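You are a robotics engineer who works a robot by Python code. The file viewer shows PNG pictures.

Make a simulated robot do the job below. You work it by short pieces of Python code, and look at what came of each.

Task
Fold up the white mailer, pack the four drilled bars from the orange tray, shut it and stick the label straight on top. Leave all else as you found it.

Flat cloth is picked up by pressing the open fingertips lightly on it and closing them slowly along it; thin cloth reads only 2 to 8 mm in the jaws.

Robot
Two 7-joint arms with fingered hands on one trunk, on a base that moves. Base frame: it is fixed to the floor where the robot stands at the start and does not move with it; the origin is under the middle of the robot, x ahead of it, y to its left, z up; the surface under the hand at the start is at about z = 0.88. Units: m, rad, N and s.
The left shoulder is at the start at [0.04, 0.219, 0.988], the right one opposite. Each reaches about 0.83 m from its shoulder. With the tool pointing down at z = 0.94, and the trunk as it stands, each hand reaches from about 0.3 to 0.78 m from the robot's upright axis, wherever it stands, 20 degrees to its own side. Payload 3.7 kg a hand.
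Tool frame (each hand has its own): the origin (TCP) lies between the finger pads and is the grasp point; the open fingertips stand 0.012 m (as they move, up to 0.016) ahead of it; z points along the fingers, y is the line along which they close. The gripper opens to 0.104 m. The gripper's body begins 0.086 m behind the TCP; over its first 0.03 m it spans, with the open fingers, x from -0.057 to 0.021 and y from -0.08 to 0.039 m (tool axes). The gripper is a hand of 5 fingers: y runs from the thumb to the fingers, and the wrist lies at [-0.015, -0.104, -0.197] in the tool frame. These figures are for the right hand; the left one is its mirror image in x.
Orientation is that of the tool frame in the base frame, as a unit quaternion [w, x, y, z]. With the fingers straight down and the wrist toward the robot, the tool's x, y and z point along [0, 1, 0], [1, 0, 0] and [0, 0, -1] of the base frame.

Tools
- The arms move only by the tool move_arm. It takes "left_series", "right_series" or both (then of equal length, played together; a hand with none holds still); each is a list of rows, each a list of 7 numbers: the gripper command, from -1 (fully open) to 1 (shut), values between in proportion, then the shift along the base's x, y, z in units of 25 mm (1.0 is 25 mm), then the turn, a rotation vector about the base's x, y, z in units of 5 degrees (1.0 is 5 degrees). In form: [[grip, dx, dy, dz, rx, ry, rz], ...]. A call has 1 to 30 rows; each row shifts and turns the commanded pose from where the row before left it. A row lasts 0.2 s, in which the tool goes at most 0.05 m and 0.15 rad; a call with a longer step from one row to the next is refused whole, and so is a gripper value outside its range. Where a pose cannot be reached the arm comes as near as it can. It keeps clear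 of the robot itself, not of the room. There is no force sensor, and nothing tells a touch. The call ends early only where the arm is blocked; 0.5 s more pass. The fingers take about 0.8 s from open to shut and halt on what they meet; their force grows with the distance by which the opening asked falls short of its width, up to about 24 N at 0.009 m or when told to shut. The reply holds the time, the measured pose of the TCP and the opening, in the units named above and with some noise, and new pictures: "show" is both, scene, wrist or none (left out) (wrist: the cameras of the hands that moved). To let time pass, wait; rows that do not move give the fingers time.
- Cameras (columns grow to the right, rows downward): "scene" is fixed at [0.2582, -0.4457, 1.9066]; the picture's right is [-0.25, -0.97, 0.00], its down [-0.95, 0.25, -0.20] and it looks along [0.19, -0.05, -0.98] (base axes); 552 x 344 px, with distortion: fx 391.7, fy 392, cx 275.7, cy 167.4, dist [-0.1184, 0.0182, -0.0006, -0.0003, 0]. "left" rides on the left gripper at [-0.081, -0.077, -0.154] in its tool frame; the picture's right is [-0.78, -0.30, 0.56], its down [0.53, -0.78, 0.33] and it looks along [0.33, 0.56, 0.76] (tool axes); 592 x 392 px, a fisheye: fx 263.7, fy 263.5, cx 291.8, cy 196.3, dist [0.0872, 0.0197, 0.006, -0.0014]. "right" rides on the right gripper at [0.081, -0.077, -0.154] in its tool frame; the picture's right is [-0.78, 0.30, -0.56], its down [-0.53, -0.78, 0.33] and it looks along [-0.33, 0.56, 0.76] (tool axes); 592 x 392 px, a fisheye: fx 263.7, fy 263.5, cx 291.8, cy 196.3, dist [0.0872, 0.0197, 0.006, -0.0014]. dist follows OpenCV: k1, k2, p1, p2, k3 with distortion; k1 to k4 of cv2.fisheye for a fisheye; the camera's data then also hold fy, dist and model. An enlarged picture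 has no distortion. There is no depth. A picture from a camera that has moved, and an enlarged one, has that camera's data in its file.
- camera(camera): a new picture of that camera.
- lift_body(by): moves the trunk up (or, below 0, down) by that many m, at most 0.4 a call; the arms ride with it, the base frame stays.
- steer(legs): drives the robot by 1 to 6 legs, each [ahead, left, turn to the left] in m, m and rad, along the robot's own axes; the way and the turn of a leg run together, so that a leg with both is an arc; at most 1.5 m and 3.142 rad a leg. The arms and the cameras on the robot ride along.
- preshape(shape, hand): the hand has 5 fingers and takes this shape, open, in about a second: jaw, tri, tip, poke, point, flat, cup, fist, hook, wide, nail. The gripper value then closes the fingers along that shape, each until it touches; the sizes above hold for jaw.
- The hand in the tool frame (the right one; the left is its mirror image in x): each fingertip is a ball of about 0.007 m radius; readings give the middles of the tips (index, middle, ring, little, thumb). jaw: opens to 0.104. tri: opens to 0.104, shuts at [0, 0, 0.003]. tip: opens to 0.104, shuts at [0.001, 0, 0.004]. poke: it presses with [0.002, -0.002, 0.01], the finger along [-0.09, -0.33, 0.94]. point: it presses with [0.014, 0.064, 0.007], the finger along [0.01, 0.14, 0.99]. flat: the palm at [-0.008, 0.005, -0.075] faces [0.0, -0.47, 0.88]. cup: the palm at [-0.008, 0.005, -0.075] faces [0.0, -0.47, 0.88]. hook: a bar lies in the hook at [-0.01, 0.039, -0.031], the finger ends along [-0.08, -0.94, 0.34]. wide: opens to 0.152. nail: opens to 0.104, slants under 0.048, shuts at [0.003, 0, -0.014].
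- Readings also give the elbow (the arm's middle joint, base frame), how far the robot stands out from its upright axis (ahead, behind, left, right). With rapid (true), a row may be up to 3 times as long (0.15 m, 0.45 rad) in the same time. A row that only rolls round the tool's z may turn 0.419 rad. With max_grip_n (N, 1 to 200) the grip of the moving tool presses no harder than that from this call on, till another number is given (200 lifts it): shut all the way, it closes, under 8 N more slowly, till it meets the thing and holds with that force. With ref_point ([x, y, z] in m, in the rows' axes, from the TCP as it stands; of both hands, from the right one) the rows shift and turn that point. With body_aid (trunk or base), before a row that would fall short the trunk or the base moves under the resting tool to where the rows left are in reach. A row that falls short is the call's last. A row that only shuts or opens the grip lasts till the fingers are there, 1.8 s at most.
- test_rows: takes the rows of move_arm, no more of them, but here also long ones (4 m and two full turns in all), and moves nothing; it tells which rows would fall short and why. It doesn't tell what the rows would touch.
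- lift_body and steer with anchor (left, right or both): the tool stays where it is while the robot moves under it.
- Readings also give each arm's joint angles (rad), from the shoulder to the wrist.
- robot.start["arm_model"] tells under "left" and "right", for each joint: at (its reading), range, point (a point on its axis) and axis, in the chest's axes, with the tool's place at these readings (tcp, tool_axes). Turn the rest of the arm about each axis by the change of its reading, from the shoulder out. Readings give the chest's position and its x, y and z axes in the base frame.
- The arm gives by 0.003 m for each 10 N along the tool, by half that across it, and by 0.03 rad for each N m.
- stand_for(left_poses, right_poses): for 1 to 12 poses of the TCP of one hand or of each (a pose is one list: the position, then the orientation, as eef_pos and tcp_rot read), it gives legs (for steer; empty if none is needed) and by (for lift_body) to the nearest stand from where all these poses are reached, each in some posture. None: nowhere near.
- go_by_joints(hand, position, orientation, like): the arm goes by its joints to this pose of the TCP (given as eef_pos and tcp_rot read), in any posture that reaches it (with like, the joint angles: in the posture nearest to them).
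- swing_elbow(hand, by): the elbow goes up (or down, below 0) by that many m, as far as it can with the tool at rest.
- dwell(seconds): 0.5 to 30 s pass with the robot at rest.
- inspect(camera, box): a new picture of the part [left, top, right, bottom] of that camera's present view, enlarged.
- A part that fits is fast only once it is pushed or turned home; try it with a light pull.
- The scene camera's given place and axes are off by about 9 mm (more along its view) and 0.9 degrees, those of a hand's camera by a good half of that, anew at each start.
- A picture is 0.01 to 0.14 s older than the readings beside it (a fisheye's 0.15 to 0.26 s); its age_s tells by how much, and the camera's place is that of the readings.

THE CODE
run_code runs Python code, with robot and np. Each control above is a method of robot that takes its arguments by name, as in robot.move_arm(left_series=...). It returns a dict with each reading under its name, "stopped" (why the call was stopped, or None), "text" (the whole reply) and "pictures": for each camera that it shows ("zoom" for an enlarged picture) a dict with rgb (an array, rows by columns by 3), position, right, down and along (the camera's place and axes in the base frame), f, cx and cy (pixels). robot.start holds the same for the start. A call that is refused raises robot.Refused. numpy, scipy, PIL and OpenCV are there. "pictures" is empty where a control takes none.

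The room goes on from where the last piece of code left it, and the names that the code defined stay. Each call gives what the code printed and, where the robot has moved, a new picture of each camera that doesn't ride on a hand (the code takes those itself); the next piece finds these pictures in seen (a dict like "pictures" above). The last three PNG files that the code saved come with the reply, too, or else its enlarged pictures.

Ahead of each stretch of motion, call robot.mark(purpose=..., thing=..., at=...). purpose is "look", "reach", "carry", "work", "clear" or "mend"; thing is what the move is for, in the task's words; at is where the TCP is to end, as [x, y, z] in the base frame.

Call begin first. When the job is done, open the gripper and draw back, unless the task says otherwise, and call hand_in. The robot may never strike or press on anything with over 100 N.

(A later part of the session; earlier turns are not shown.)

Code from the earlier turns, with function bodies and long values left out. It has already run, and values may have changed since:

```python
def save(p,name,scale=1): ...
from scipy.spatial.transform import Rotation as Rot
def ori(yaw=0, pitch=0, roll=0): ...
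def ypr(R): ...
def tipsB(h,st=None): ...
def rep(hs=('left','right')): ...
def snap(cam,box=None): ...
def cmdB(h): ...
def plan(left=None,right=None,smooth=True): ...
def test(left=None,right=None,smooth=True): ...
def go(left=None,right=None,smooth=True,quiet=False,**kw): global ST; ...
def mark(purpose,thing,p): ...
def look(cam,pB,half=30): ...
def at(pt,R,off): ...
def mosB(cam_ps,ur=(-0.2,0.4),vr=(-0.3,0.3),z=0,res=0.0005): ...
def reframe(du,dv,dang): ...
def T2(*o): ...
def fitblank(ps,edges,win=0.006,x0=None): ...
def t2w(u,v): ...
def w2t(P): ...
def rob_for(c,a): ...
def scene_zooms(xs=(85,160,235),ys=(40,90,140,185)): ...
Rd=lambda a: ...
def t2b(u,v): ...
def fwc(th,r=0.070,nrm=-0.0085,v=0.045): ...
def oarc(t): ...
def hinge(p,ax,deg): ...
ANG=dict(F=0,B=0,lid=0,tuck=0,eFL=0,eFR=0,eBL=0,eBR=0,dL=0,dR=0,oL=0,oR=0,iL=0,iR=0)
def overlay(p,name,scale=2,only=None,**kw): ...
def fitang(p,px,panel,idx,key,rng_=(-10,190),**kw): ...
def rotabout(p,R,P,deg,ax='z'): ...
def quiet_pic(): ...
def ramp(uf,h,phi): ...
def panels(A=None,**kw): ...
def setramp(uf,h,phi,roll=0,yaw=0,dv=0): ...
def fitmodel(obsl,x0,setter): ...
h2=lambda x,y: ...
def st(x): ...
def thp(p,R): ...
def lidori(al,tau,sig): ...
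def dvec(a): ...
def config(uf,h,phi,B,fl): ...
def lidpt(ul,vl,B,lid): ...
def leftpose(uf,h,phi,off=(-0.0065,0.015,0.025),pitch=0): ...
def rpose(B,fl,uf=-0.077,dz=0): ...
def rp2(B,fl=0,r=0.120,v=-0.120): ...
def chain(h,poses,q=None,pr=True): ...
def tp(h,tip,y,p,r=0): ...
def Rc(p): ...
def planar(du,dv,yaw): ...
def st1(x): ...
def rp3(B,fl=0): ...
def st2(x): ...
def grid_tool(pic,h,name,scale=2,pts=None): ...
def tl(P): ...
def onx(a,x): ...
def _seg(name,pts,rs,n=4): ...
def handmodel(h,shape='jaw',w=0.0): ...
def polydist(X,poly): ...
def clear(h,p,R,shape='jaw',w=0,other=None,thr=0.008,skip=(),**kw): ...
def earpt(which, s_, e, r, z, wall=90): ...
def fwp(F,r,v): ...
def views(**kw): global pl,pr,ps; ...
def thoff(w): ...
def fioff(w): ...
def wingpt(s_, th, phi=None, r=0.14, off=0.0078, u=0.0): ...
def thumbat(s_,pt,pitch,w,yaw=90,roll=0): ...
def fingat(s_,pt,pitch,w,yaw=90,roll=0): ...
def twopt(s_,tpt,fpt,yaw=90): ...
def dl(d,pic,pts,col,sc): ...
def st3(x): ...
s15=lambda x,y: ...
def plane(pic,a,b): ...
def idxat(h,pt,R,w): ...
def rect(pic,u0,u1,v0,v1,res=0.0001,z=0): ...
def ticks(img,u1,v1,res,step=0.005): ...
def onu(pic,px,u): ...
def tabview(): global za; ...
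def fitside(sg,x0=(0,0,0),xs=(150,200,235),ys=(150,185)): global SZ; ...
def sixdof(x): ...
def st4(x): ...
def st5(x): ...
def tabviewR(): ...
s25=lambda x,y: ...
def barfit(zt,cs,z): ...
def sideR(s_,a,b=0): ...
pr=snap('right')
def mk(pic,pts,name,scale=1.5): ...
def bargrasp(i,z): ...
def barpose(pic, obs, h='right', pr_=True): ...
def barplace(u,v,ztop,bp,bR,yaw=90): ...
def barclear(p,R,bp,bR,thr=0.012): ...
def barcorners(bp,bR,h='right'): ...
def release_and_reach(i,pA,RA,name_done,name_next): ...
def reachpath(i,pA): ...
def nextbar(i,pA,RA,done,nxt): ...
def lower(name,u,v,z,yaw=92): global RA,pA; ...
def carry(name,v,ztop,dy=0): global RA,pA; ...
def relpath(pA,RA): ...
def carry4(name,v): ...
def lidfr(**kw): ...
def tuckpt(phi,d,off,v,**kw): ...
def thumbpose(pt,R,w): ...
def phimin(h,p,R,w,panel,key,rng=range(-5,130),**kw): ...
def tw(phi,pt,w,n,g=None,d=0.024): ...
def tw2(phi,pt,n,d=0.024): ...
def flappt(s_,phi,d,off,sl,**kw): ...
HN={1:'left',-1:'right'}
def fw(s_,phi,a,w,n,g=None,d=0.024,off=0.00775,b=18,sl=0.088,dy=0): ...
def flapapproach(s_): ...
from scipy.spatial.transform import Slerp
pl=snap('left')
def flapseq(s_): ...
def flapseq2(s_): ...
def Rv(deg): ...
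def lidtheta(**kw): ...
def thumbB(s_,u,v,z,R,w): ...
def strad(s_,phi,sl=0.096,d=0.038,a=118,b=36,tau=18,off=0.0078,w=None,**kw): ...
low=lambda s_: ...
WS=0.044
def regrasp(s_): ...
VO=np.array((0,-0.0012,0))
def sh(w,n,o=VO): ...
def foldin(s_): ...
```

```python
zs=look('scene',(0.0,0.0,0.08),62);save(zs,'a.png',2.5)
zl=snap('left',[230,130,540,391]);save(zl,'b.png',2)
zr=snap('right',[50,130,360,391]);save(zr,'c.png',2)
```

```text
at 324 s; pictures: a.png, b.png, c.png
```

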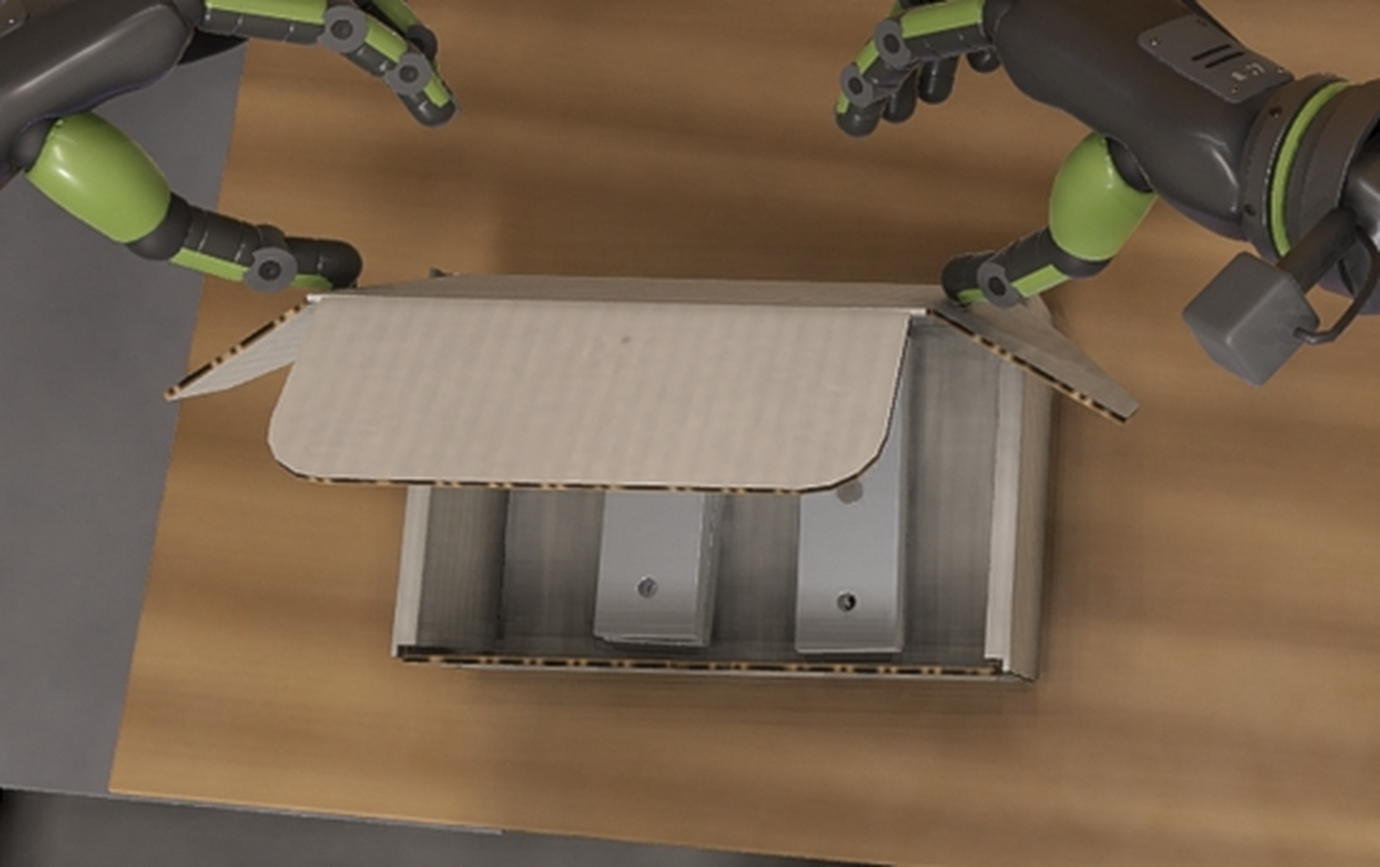

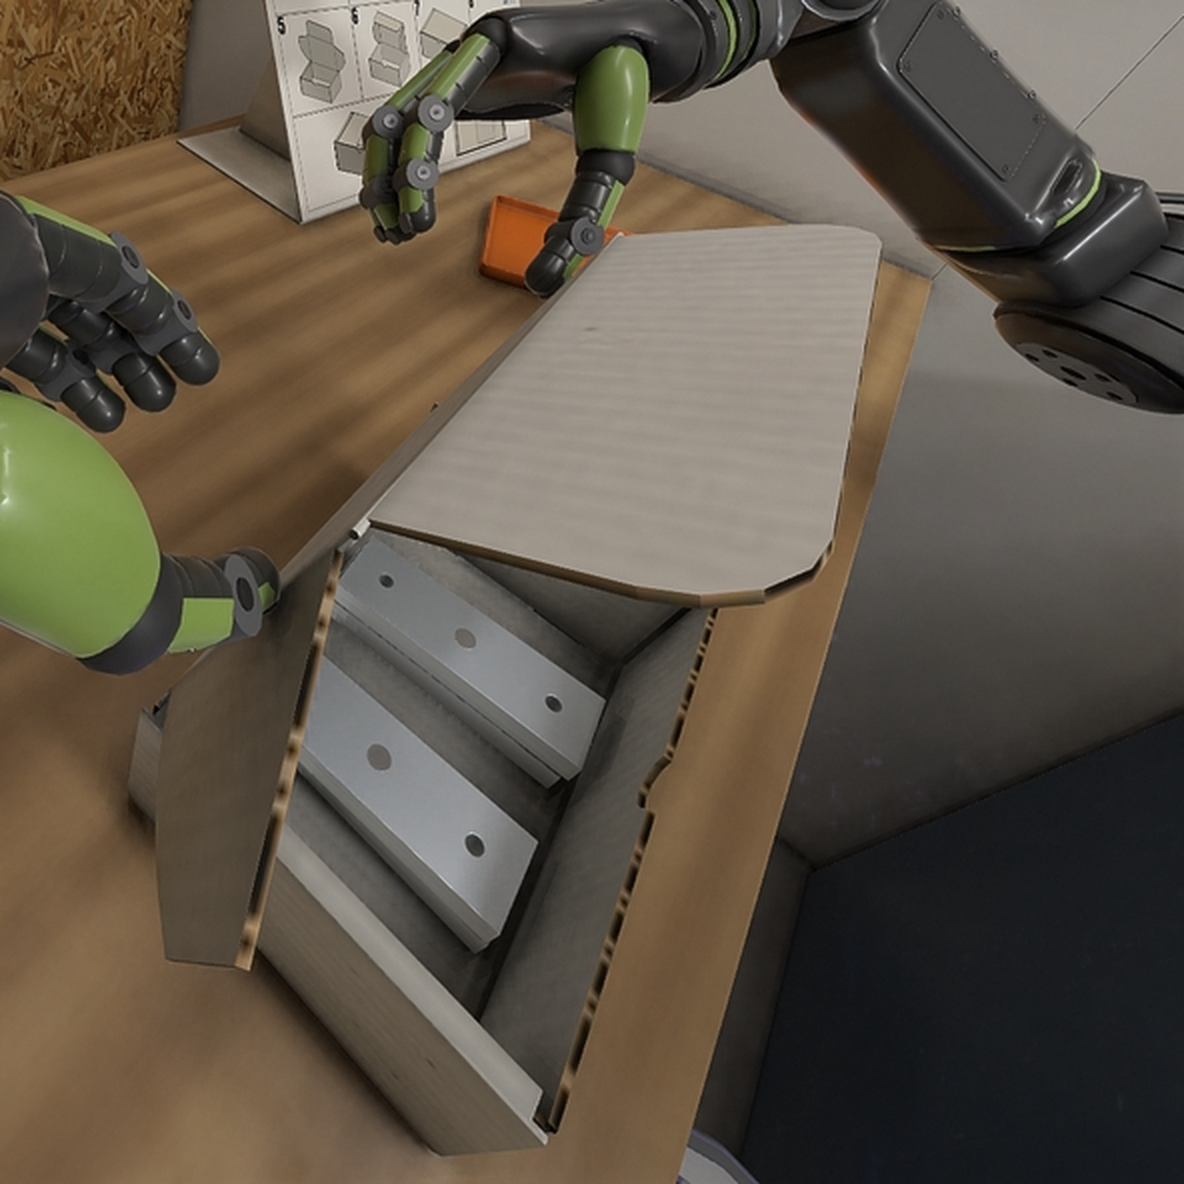

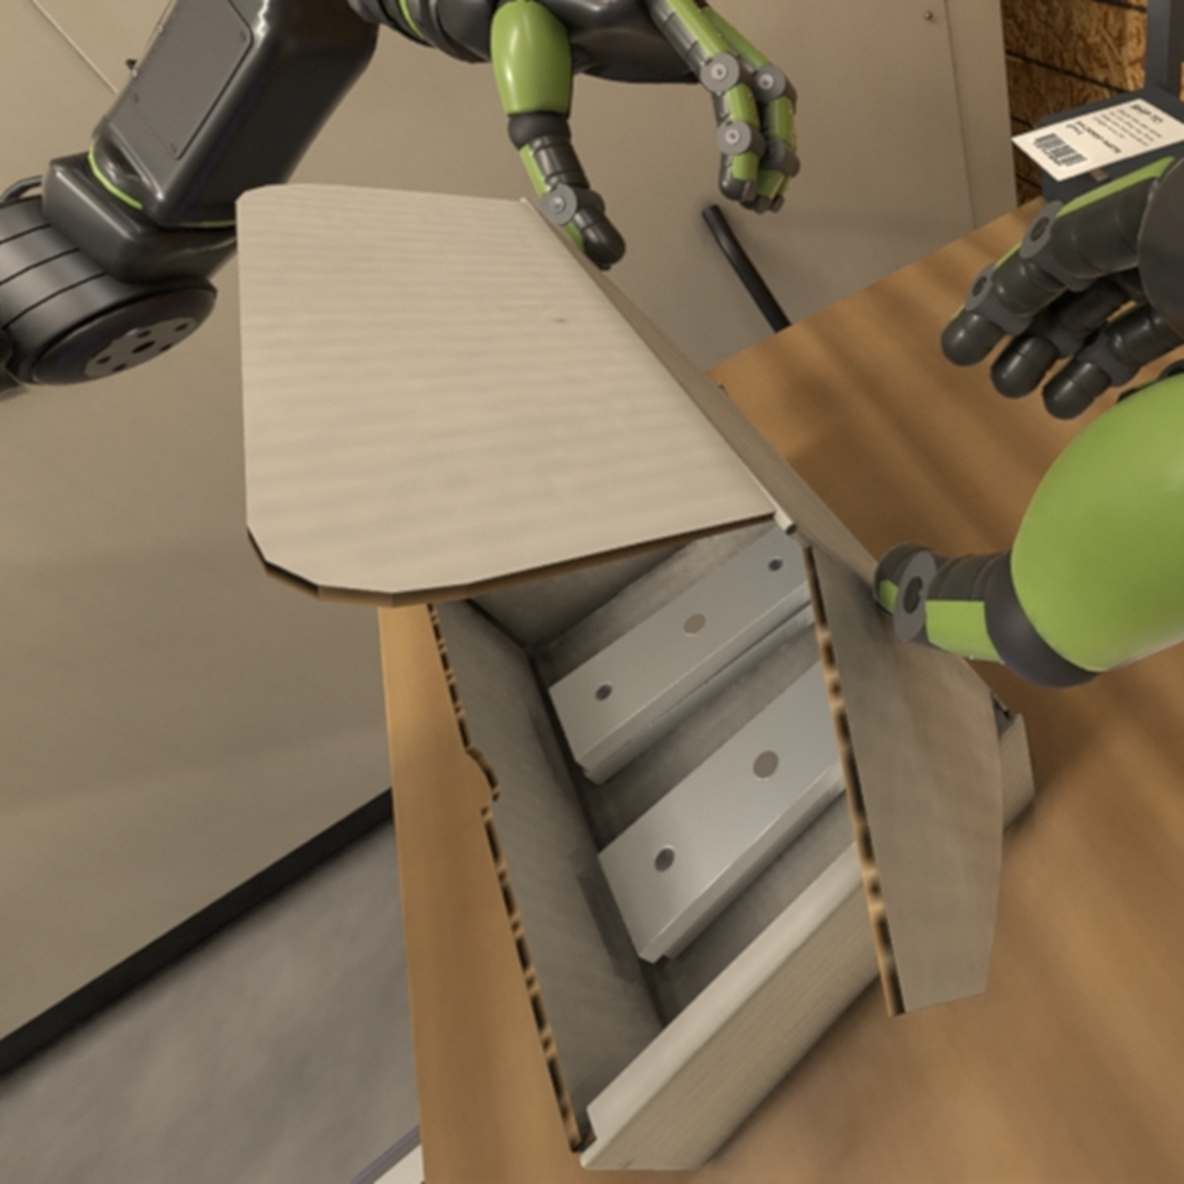

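```python
P_=panels();print({k:len(P_[k]) for k in P_});print(P_['F'].round(3),P_['oL'].round(3),P_['dL'][[6,7,8]].round(3))
ob=[(zs,s25(400,657),'F',2,1),(zs,s25(1001,670),'F',6,1),(zs,s25(312,297),'lid',2,1),(zs,s25(923,312),'lid',3,1),(zs,s25(167,396),'dL',7,1),(zs,s25(1124,420),'dR',7,1),(zs,s25(1138,406),'dR',6,1),(zs,s25(436,272),'B',2,1),(zs,s25(1032,680),'oR',0,0.5),
(zl,h2(355,531),'lid',2,.5),(zl,h2(244,969),'dL',7,.5),(zl,h2(167,961),'dL',6,.5),(zl,h2(545,1125),'F',2,.5),(zl,h2(618,236),'lid',3,.5),(zl,h2(436,406),'B',3,.5),
(zr,h2(790,527),'lid',3,.5),(zr,h2(898,1014),'dR',7,.5),(zr,h2(986,992),'dR',6,.5),(zr,h2(580,1147),'F',6,.5),(zr,h2(524,202),'lid',2,.5),(zr,h2(721,388),'B',2,.5)]
def setter(x):
    planar(*x[:3]);return dict(B=x[3],lid=x[4],dL=x[5],dR=x[6],F=x[7])
s=fitmodel(ob,np.array([-0.005,0,0,90,20,35,35,88.]),setter);print(s.x,np.abs(s.fun).round(1))
kw=setter(s.x)
overlay(zs,'a.png',2,**kw);overlay(zl,'b.png',1.5,**kw);overlay(zr,'c.png',1.5,**kw);print(lidtheta(**kw))
```

```text
{'base': 4, 'F': 7, 'B': 4, 'lid': 4, 'tuck': 8, 'eFL': 6, 'eBL': 6, 'dL': 9, 'oL': 4, 'iL': 4, 's0L': 4, 's1L': 4, 'eFR': 6, 'eBR': 6, 'dR': 9, 'oR': 4, 'iR': 4, 's0R': 4, 's1R': 4}
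[[-0.07  -0.106  0.   ]
 [-0.07   0.106  0.   ]
 [-0.072  0.106  0.078]
 [-0.072  0.01   0.078]
 [-0.072  0.     0.067]
 [-0.072 -0.01   0.078]
 [-0.072 -0.106  0.078]] [[-0.07   0.11   0.   ]
 [-0.07   0.11   0.078]
 [ 0.07   0.11   0.078]
 [ 0.07   0.11   0.   ]] [[0.077 0.167 0.137]
 [0.08  0.167 0.181]
 [0.082 0.097 0.206]]
[-0.0112 -0.     -0.6792 90.4392 14.6346 31.2195 31.5662 89.4835] [1.5 0.5 1.4 0.5 1.7 0.1 1.7 0.5 0.3 0.2 0.3 0.4 0.4 0.5 1.8 0.2 1.6 0.1 1.2 2.3 0.6 0.3 1.  0.5 0.9 0.1 0.2 0.5 0.4 1.1 0.3 0.2 0.1 0.2 1.  0.  0.7 0.5 0.3
 1.1 0.3 0.5]
74.9271870393066
at 324 s; pictures: a.png, b.png, c.png
```

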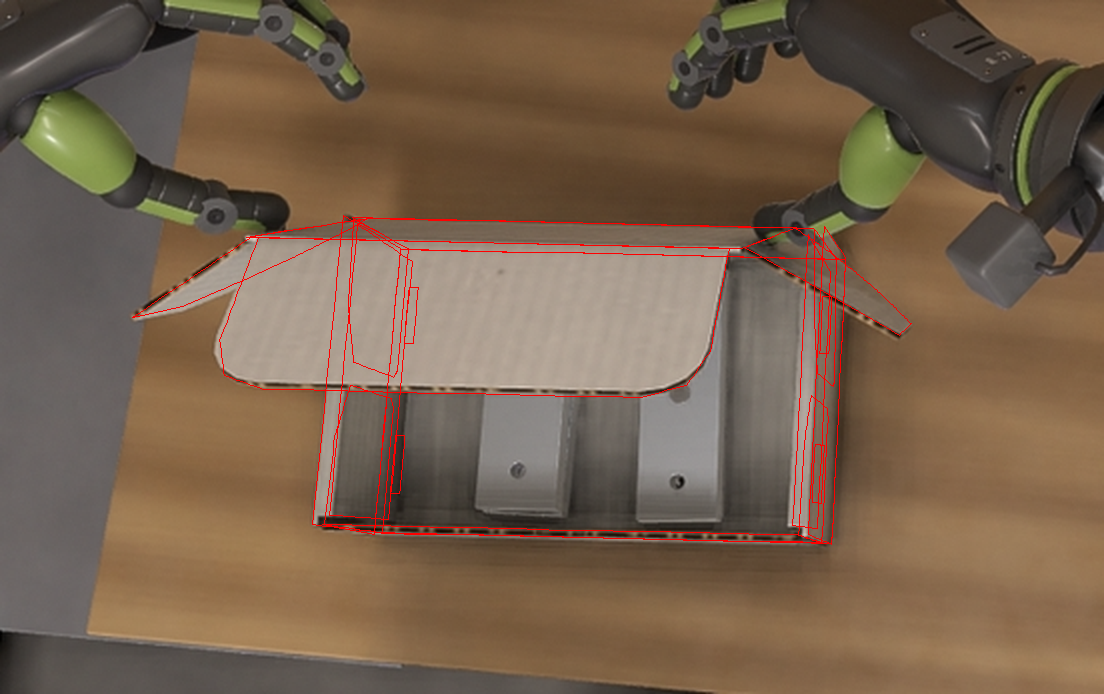

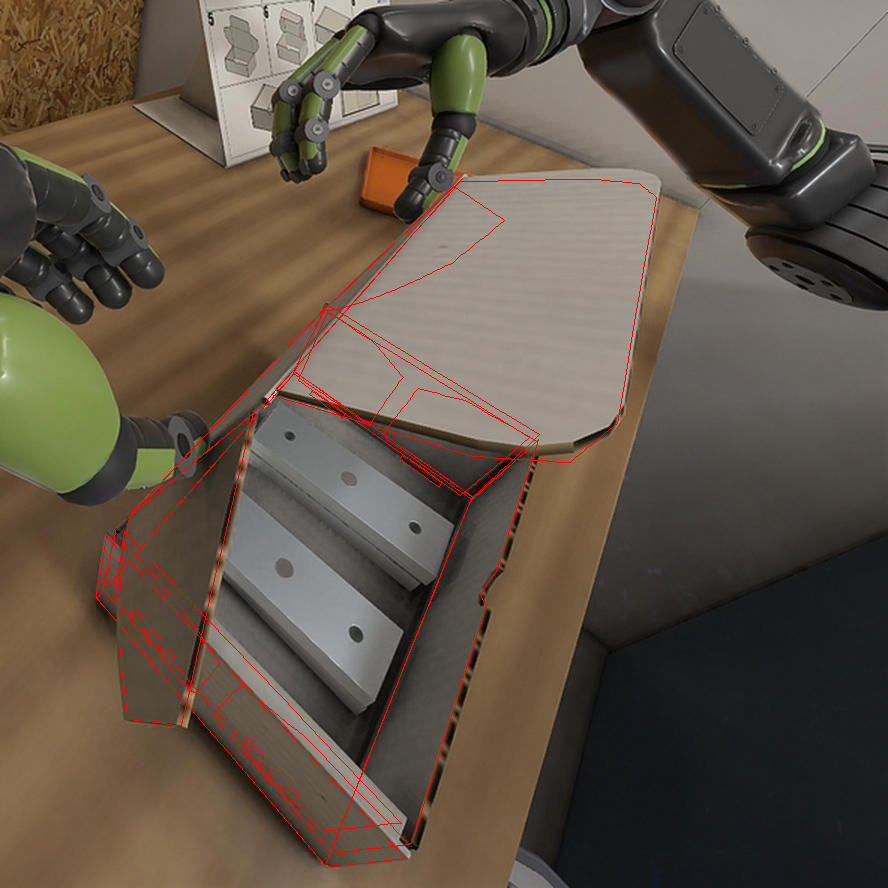

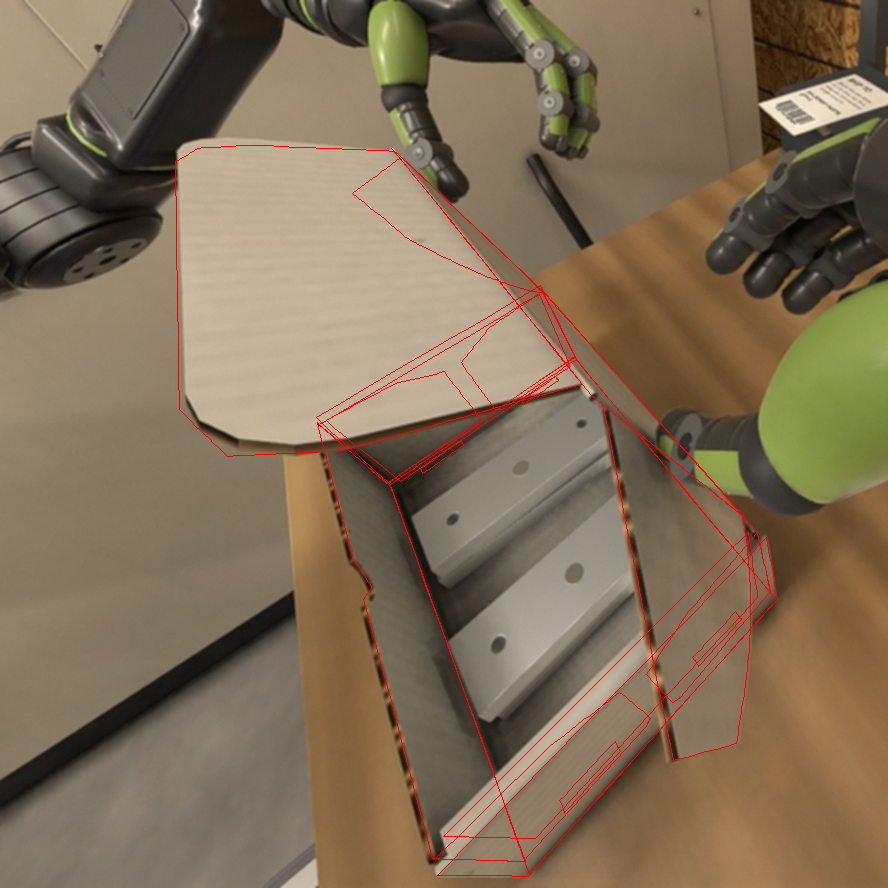

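```python
reframe(-0.0112,0,-0.68);planar(0,0,0)
ANG.update(B=90.4,lid=14.6,dL=31,dR=31,F=89,tuck=43)
rep()
def sori(s_,y,p,r): return ori(-s_*y,p,-s_*r)
def rubber(R,n,h):
    ax=0.93*R[:,2]+0.37*R[:,1];bk=0.37*R[:,2]-0.93*R[:,1];return np.round([n@ax,n@bk,abs(n@R[:,0]),1e3*(0.0085*(n@ax)+0.005*(n@bk)+0.004*abs(n@R[:,0]))],2)
KW=dict(B=90.4,lid=3)
for o in [(50,15,15),(50,22,15),(48,25,20),(45,20,25),(55,25,12)]:
  print(o)
  for phi in (31,50,70,99):
    R=sori(-1,*o);w=0.09;T=flappt(-1,phi,0.06,-0.0078,0.08,**KW);n=(flappt(-1,phi,0.06,0,0.08,**KW)-T)/0.0078
    p,R,g=thumbpose(T,R,w);print('  ',phi,rubber(R,n,'right'),clear('right',p,R,'jaw',w,thr=0.012,dR=phi,**KW))
zl=look('left',tipsB('right')[4],12);save(zl,'a.png',1.5)
zl=look('right',tipsB('right')[4],22);save(zl,'b.png',1.5)
```

```text
left tcpB [0.0773 0.0903 0.1859] ypr [-41.3  17.6 -45.6] err [0.0002 0.0031 0.0007] gap 0.0462 q [ 1.1   0.76 -0.62  1.58  1.76 -1.14  0.36] elb [-0.18  0.41  0.14]
   index [0.0981 0.0708 0.1933] mid [0.1063 0.0805 0.1821] thumb [0.0488 0.1044 0.1766]
right tcpB [ 0.0783 -0.0872  0.1864] ypr [42.5 17.4 45.9] err [-0.0008  0.0005  0.0012] gap 0.0454 q [ 1.26  0.6  -0.83  1.4   1.88 -1.11  0.22] elb [-0.2  -0.4   0.16]
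   index [ 0.0992 -0.0675  0.1942] mid [ 0.1077 -0.0754  0.1816] thumb [ 0.0499 -0.1009  0.1769]
(50, 15, 15)
   31 [0.15 0.31 0.94 6.58] thumb/dR:-0(z157)
   50 [0.34 0.03 0.94 6.81] thumb/dR:0(z156)
   70 [ 0.49 -0.26  0.83  6.25] index/lid:4(z215) index/tuck:4(z215) thumb/dR:0(z155)
   99 [ 0.61 -0.61  0.5   4.14] index/lid:-3(z215) middle/lid:9(z223) palm/tuck:2(z264) index/tuck:-3(z215) middle/tuck:9(z223) thumb/tuck:10(z250) thumb/dR:0(z155)
(50, 22, 15)
   31 [0.11 0.32 0.94 6.33] thumb/dR:-0(z157)
   50 [0.33 0.08 0.94 6.96] thumb/dR:0(z156)
   70 [ 0.52 -0.19  0.83  6.79] index/lid:4(z216) index/tuck:4(z216) thumb/dR:0(z155)
   99 [ 0.68 -0.53  0.5   5.13] index/lid:-2(z215) middle/lid:10(z220) palm/tuck:2(z263) index/tuck:-2(z215) middle/tuck:10(z220) thumb/dR:0(z155)
(48, 25, 20)
   31 [0.12 0.41 0.9  6.72] thumb/dR:-0(z157)
   50 [0.36 0.18 0.92 7.6 ] thumb/dR:0(z156)
   70 [ 0.56 -0.09  0.82  7.63] index/lid:10(z219) index/tuck:10(z219) thumb/dR:0(z155)
   99 [ 0.73 -0.45  0.52  6.06] index/lid:4(z219) palm/tuck:7(z262) index/tuck:4(z219) thumb/dR:0(z155)
(45, 20, 25)
   31 [0.18 0.48 0.86 7.38] thumb/dR:-0(z157)
   50 [0.4  0.24 0.89 8.12] thumb/dR:0(z156)
   70 [ 0.58 -0.05  0.81  7.95] thumb/dR:0(z155)
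   99 [ 0.72 -0.44  0.54  6.03] index/lid:9(z215) palm/tuck:12(z258) index/tuck:9(z215) thumb/dR:0(z155)
(55, 25, 12)
   31 [0.13 0.23 0.96 6.1 ] thumb/dR:-0(z157)
   50 [ 0.35 -0.    0.94  6.71] index/lid:9(z217) index/tuck:9(z217) thumb/dR:0(z156)
   70 [ 0.55 -0.26  0.8   6.57] index/lid:-3(z212) middle/lid:10(z216) palm/tuck:12(z263) index/tuck:-3(z212) middle/tuck:10(z216) thumb/dR:0(z155)
   99 [ 0.71 -0.56  0.43  4.98] index/lid:-7(z211) middle/lid:3(z216) palm/tuck:-2(z265) index/tuck:-8(z215) middle/tuck:3(z216) thumb/dR:0(z155)
at 324 s; pictures: a.png, b.png
```

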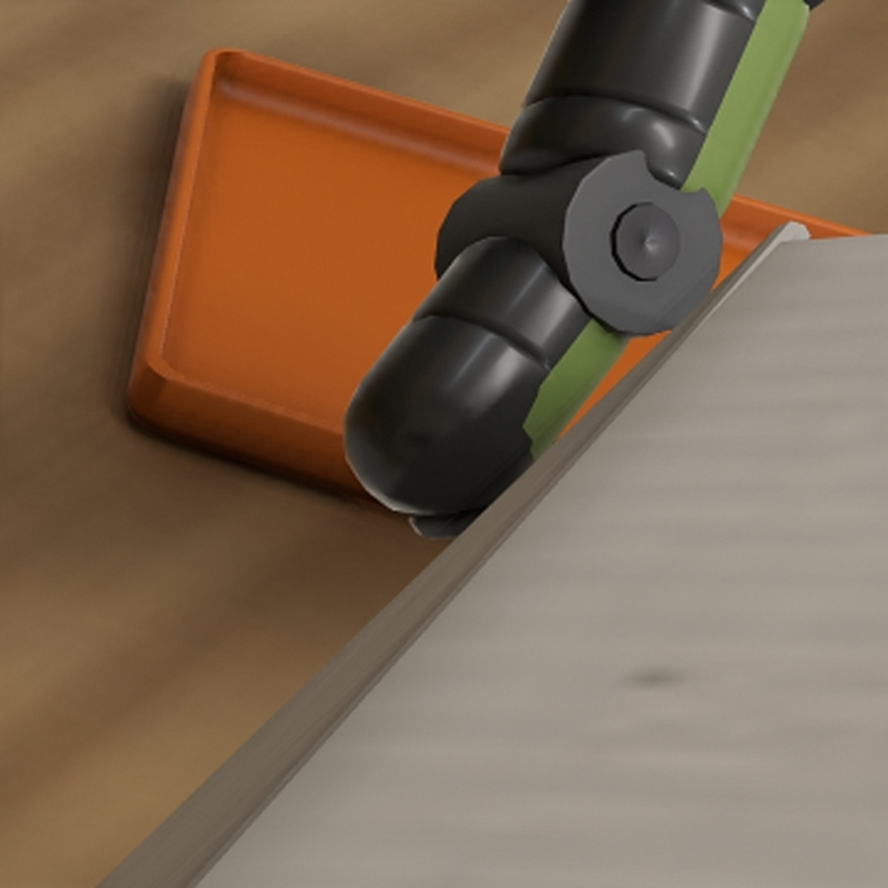

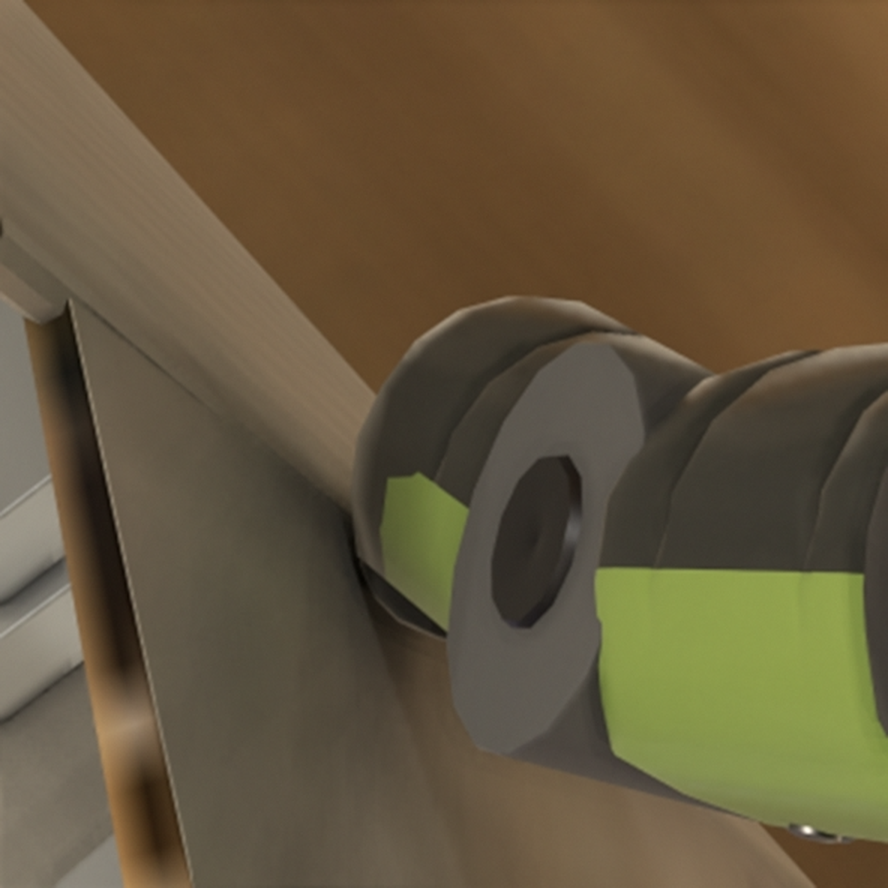

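```python
W2_=0.085
def back(s_):
    R0_=cmdB(HN[s_])[1];R1_=sori(s_,52,18,16);SL=Slerp([0,1],Rot.from_matrix([R0_,R1_]));f=lambda t:SL(t).as_matrix()
    T=flappt(s_,32,0.06,-0.012,0.08,B=87.5,lid=0)
    return [thumbB(s_,0.072,0.112,0.174,f(0.25),0.052)+(-2,),thumbB(s_,0.076,0.135,0.167,f(0.6),0.07)+(-2,),thumbpose(T,R1_,W2_)+(-3,)]
print(flappt(1,32,0.06,-0.012,0.08,B=87.5,lid=0))
PS,RW=plan(back(1),back(-1))
for b in PS['right']: print(b[0],ypr(b[1]).round(0),clear('right',b[0],b[1],'jaw',0.104*(1-b[2])/2,thr=0.012,B=87.5,lid=0))
r=test(back(1),back(-1))
mark('mend','dust flaps of the mailer lid',back(-1)[-1][0])
go(back(1),back(-1))
views(B=87.5,lid=3)
```

```text
[0.0548 0.1546 0.1593]
[ 0.0913 -0.0912  0.185 ] [44. 18. 42.] thumb/lid:8(z175) thumb/dR:-8(z187)
[ 0.0997 -0.096   0.1846] [45. 19. 38.] thumb/lid:8(z174) thumb/dR:-5(z174)
[ 0.1052 -0.1035  0.1833] [47. 19. 33.] thumb/dR:4(z171)
[ 0.1078 -0.1106  0.1815] [49. 19. 28.] thumb/dR:11(z167)
[ 0.1055 -0.1152  0.18  ] [50. 19. 24.] 
[ 0.0987 -0.1189  0.1784] [51. 18. 20.] thumb/dR:10(z162)
[ 0.0875 -0.121   0.1769] [52. 18. 16.] thumb/dR:3(z159)
7 rows: every row is in reach
left fingertips at the last pose, as now bent (base frame): [[0.567, -0.176, 1.066], [0.582, -0.169, 1.062], [0.597, -0.163, 1.061], [0.613, -0.155, 1.068], [0.546, -0.12, 1.046]]
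right fingertips at the last pose, as now bent (base frame): [[0.515, -0.358, 1.066], [0.525, -0.371, 1.062], [0.534, -0.385, 1.061], [0.543, -0.401, 1.069], [0.468, -0.394, 1.047]]
7 rows, t 326.4
left tcpB [0.0849 0.1204 0.1785] ypr [-51.9  18.2 -16.1] err [-0.0026 -0.0006  0.0016] gap 0.0817 q [ 1.21  0.78 -0.66  1.59  1.64 -1.27 -0.03] elb [-0.17  0.42  0.16]
   index [0.1126 0.0812 0.1907] mid [0.1258 0.0905 0.1872] thumb [0.0519 0.1542 0.1612]
right tcpB [ 0.0855 -0.12    0.1776] ypr [52.1 18.  16. ] err [-0.002   0.001   0.0007] gap 0.0842 q [ 1.35  0.63 -0.87  1.44  1.72 -1.21 -0.13] elb [-0.19 -0.41  0.18]
   index [ 0.113  -0.0784  0.1912] mid [ 0.1253 -0.0901  0.1853] thumb [ 0.0528 -0.1541  0.1597]
at 326 s; pictures: scene, l0.png, r0.png, s0.png
```

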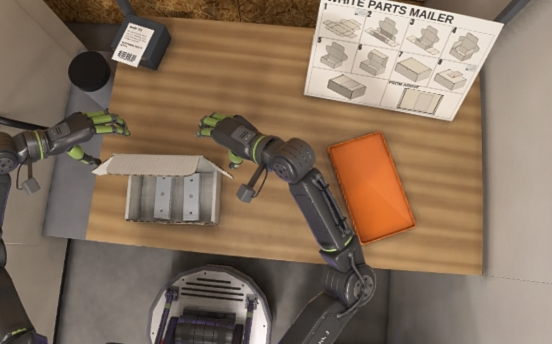

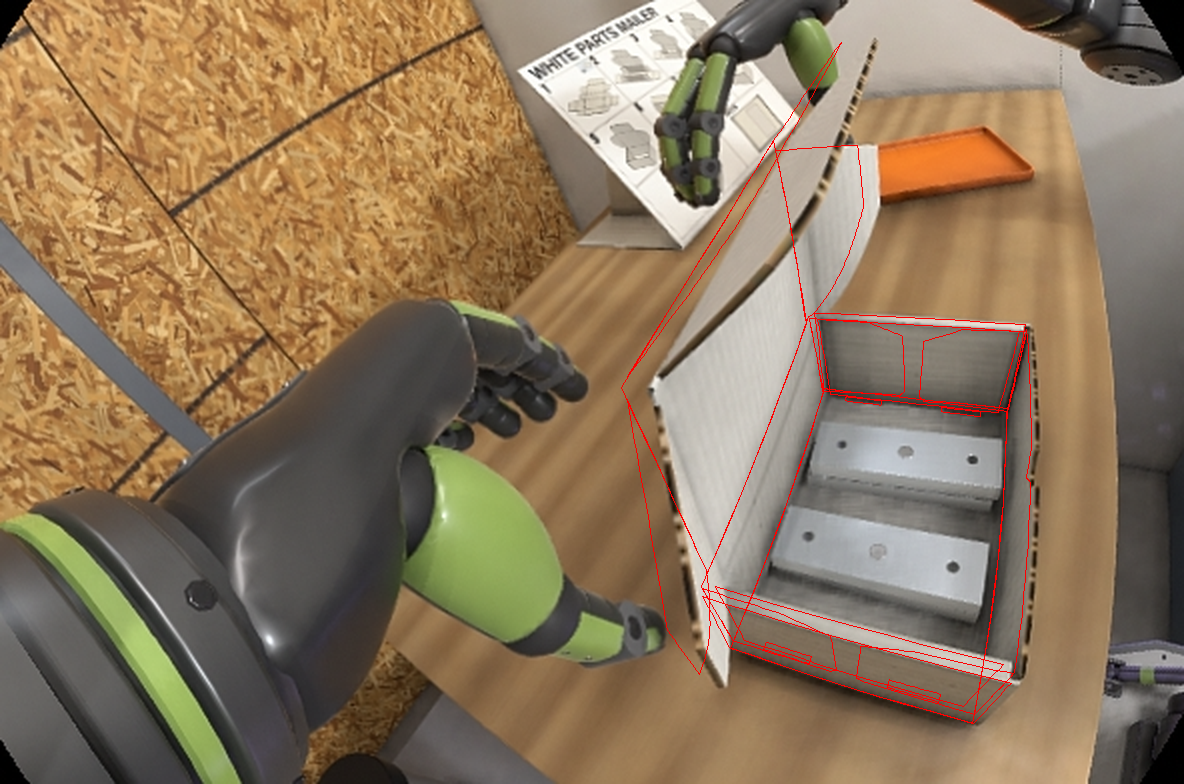

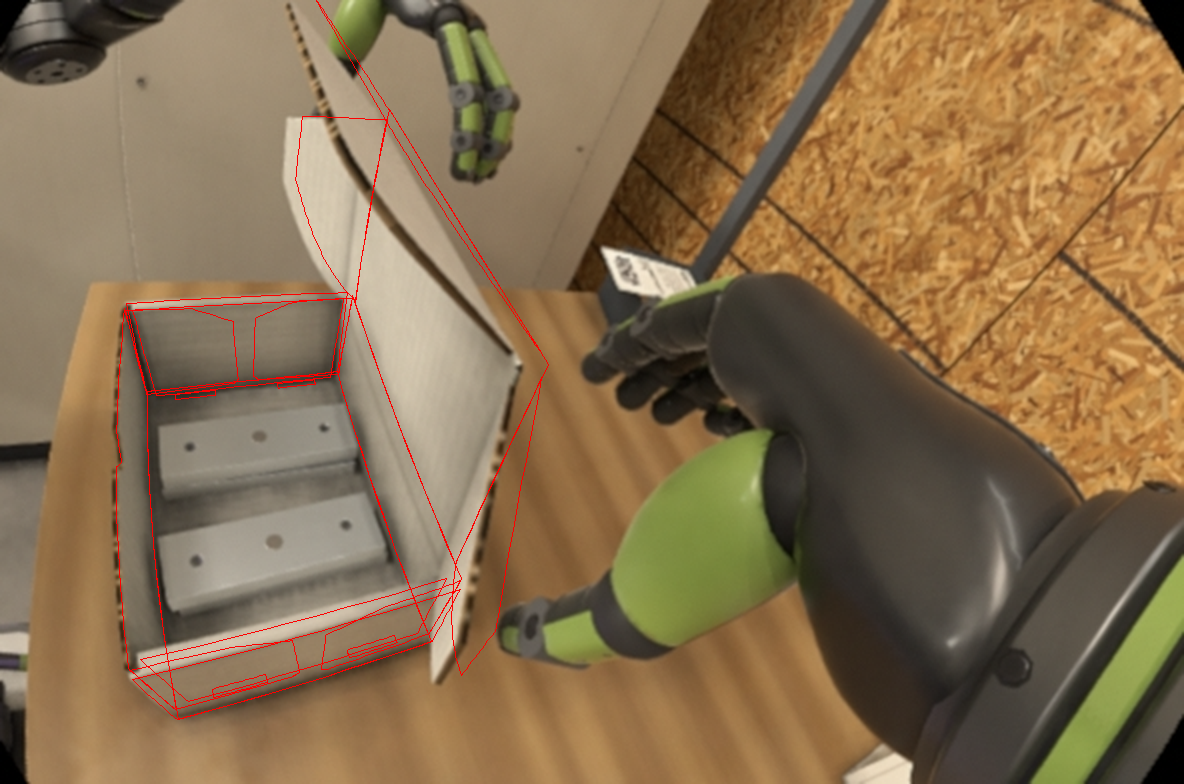

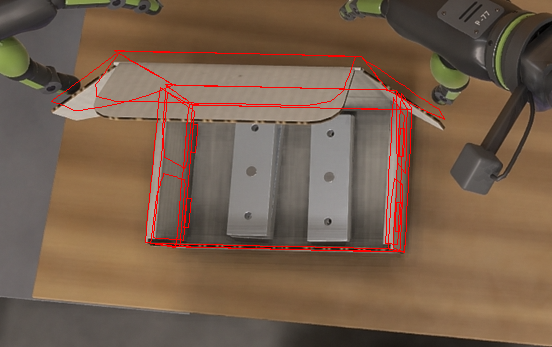

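```python
ob=[(pl,h2(654,385),'lid',2,1),(pl,h2(723,686),'dL',7,1),(pl,h2(877,146),'dR',7,1),(pr,h2(519,362),'lid',3,1),(pr,h2(437,683),'dR',7,1),(pr,h2(288,118),'dL',7,1),(pl,h2(812,315),'B',3,1),(pr,h2(349,296),'B',2,1)]
def setter(x): return dict(B=x[0],lid=x[1],dL=x[2],dR=x[3])
s=fitmodel(ob,np.array([88,8,31,31.]),setter);print(s.x,np.abs(s.fun).round(1));kw=setter(s.x);print(lidtheta(**kw))
overlay(pl,'a.png',2,**kw);overlay(pr,'b.png',2,**kw)
```

```text
[91.1962  4.2438 30.8702 31.0358] [ 6.2  4.4  4.4 17.5  1.4  1.3 10.2  4.1  2.9 14.6  4.3  0.8  1.9  0.8  1.7  0. ]
84.5600628424151
at 326 s; pictures: a.png, b.png
```

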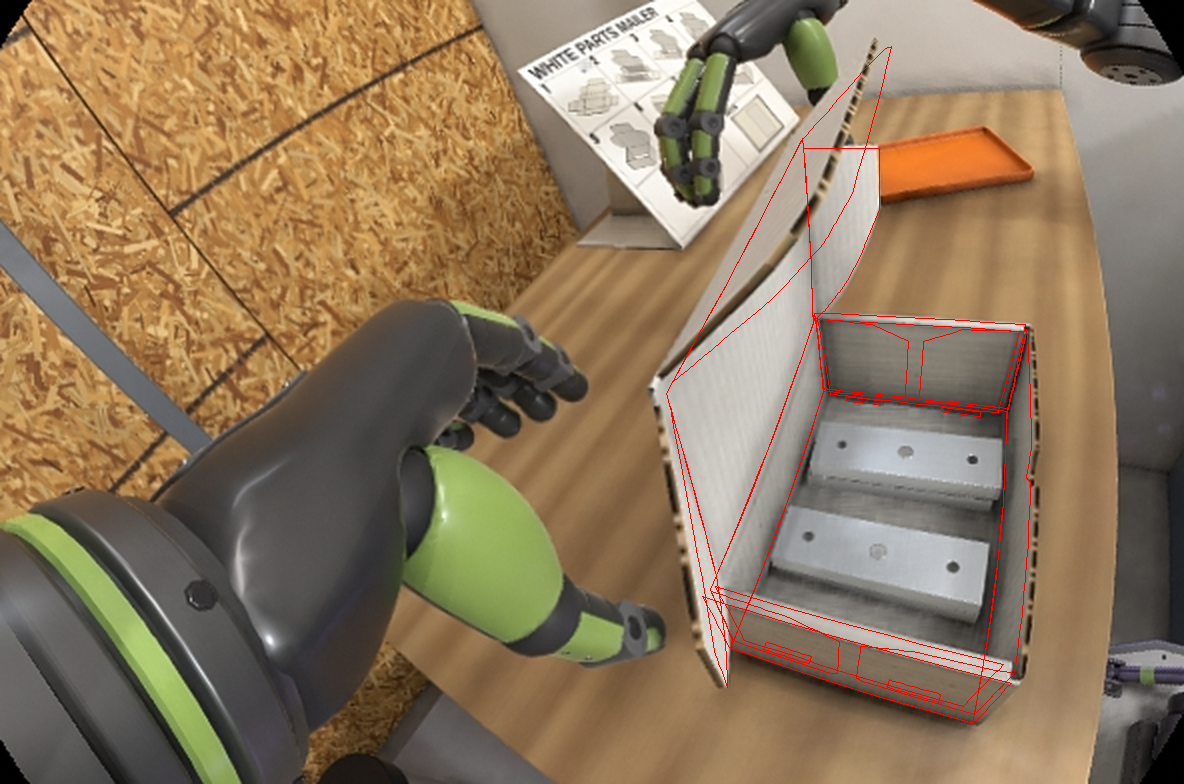

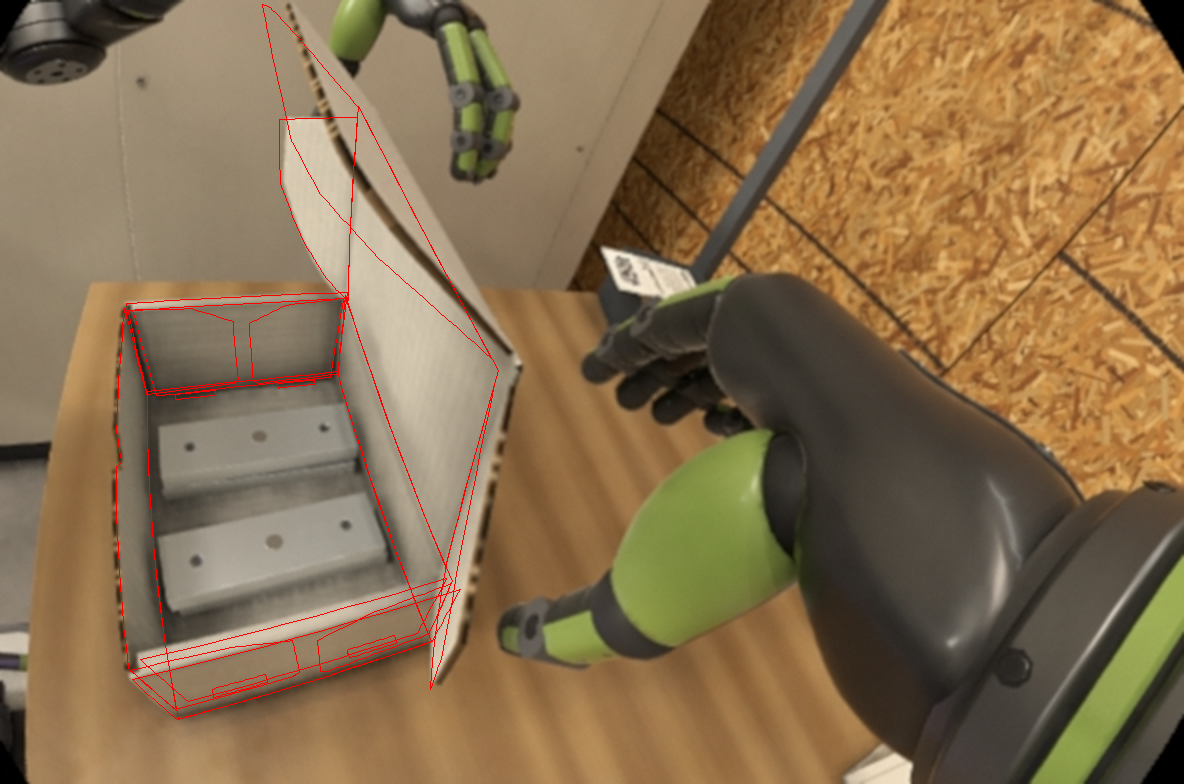

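```python
ob[1]=(pl,h2(723,686),'dL',6,1);ob[4]=(pr,h2(437,683),'dR',6,1)
s=fitmodel(ob,np.array([88,8,31,31.]),setter);print(s.x,np.abs(s.fun).round(1));kw=setter(s.x);print(lidtheta(**kw))
overlay(pl,'a.png',2,**kw);overlay(pr,'b.png',2,**kw)
```

```text
[90.1123  3.5131 31.772  32.279 ] [1.9 3.  0.8 1.8 1.5 0.8 1.2 2.8 0.6 0.5 1.  0.2 0.8 0.8 0.6 0.1]
86.37454267710758
at 326 s; pictures: a.png, b.png
```

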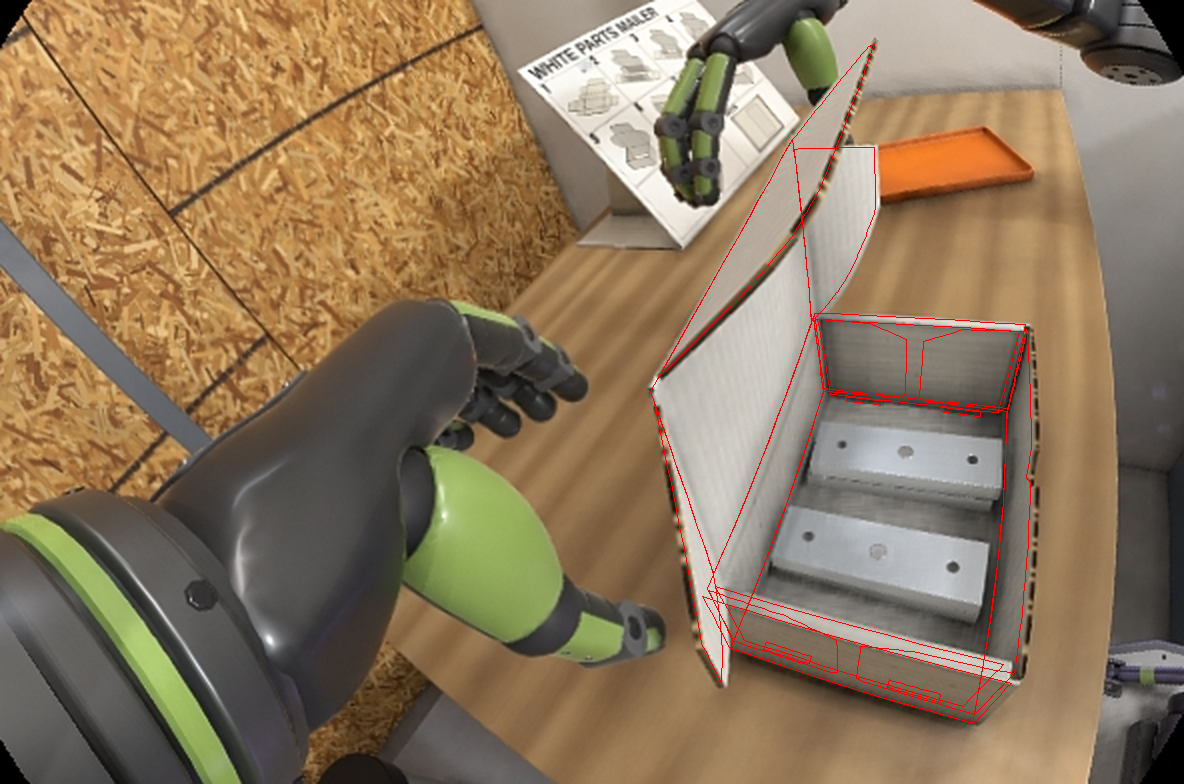

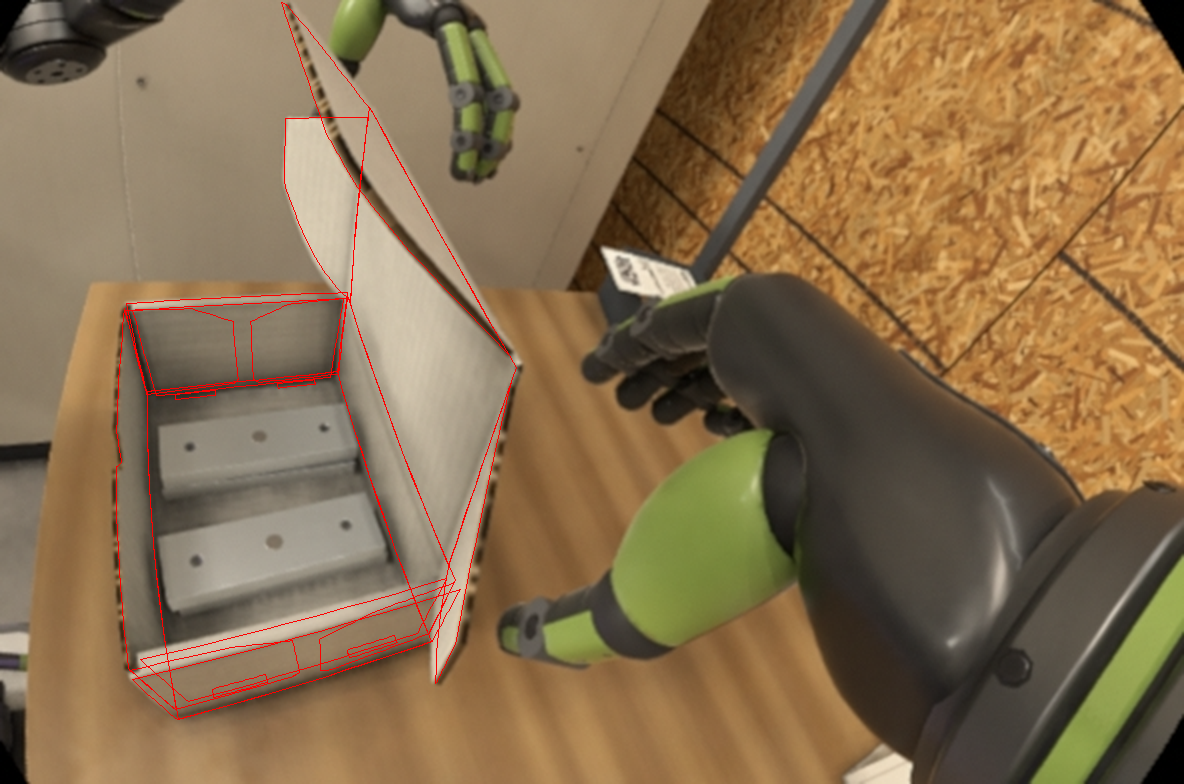

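```python
ANG.update(B=90.1,lid=3.5,dL=32,dR=32)
def tpush(s_,phi,o,w,n,d=0.061,sl=0.08,off=0.0078,**kw):
    p,R,g=thumbpose(flappt(s_,phi,d,-off,sl,**kw),sori(s_,*o),w);return (p+VO*0.5,R,g,-n)
seq=lambda s_:[tpush(s_,32,(52,18,16),W2_,1.5),tpush(s_,43,(52,18,16),W2_,1.75),tpush(s_,55,(51,18,16),W2_,1.75)]
mark('work','dust flaps of the mailer lid (fold in)',tpush(-1,99,(42,18,40),0.075,1)[0])
go(seq(1),seq(-1))
views(dL=55,dR=55)
```

```text
5 rows, t 327.9
left tcpB [0.0516 0.105  0.1739] ypr [-51.4  18.  -16.1] err [-0.0006 -0.0002  0.0008] gap 0.0864 q [ 1.17  0.82 -0.67  1.76  1.61 -1.23  0.11] elb [-0.18  0.43  0.15]
   index [0.0797 0.066  0.186 ] mid [0.0928 0.0754 0.1825] thumb [0.0191 0.1393 0.1555]
right tcpB [ 0.0522 -0.1052  0.1749] ypr [51.4 17.9 16. ] err [0.     0.0011 0.0018] gap 0.0879 q [ 1.34  0.7  -0.91  1.63  1.7  -1.14  0.02] elb [-0.21 -0.43  0.18]
   index [ 0.0802 -0.0639  0.1885] mid [ 0.0924 -0.0757  0.1825] thumb [ 0.02   -0.1406  0.1565]
at 328 s; pictures: scene, l0.png, r0.png, s0.png
```

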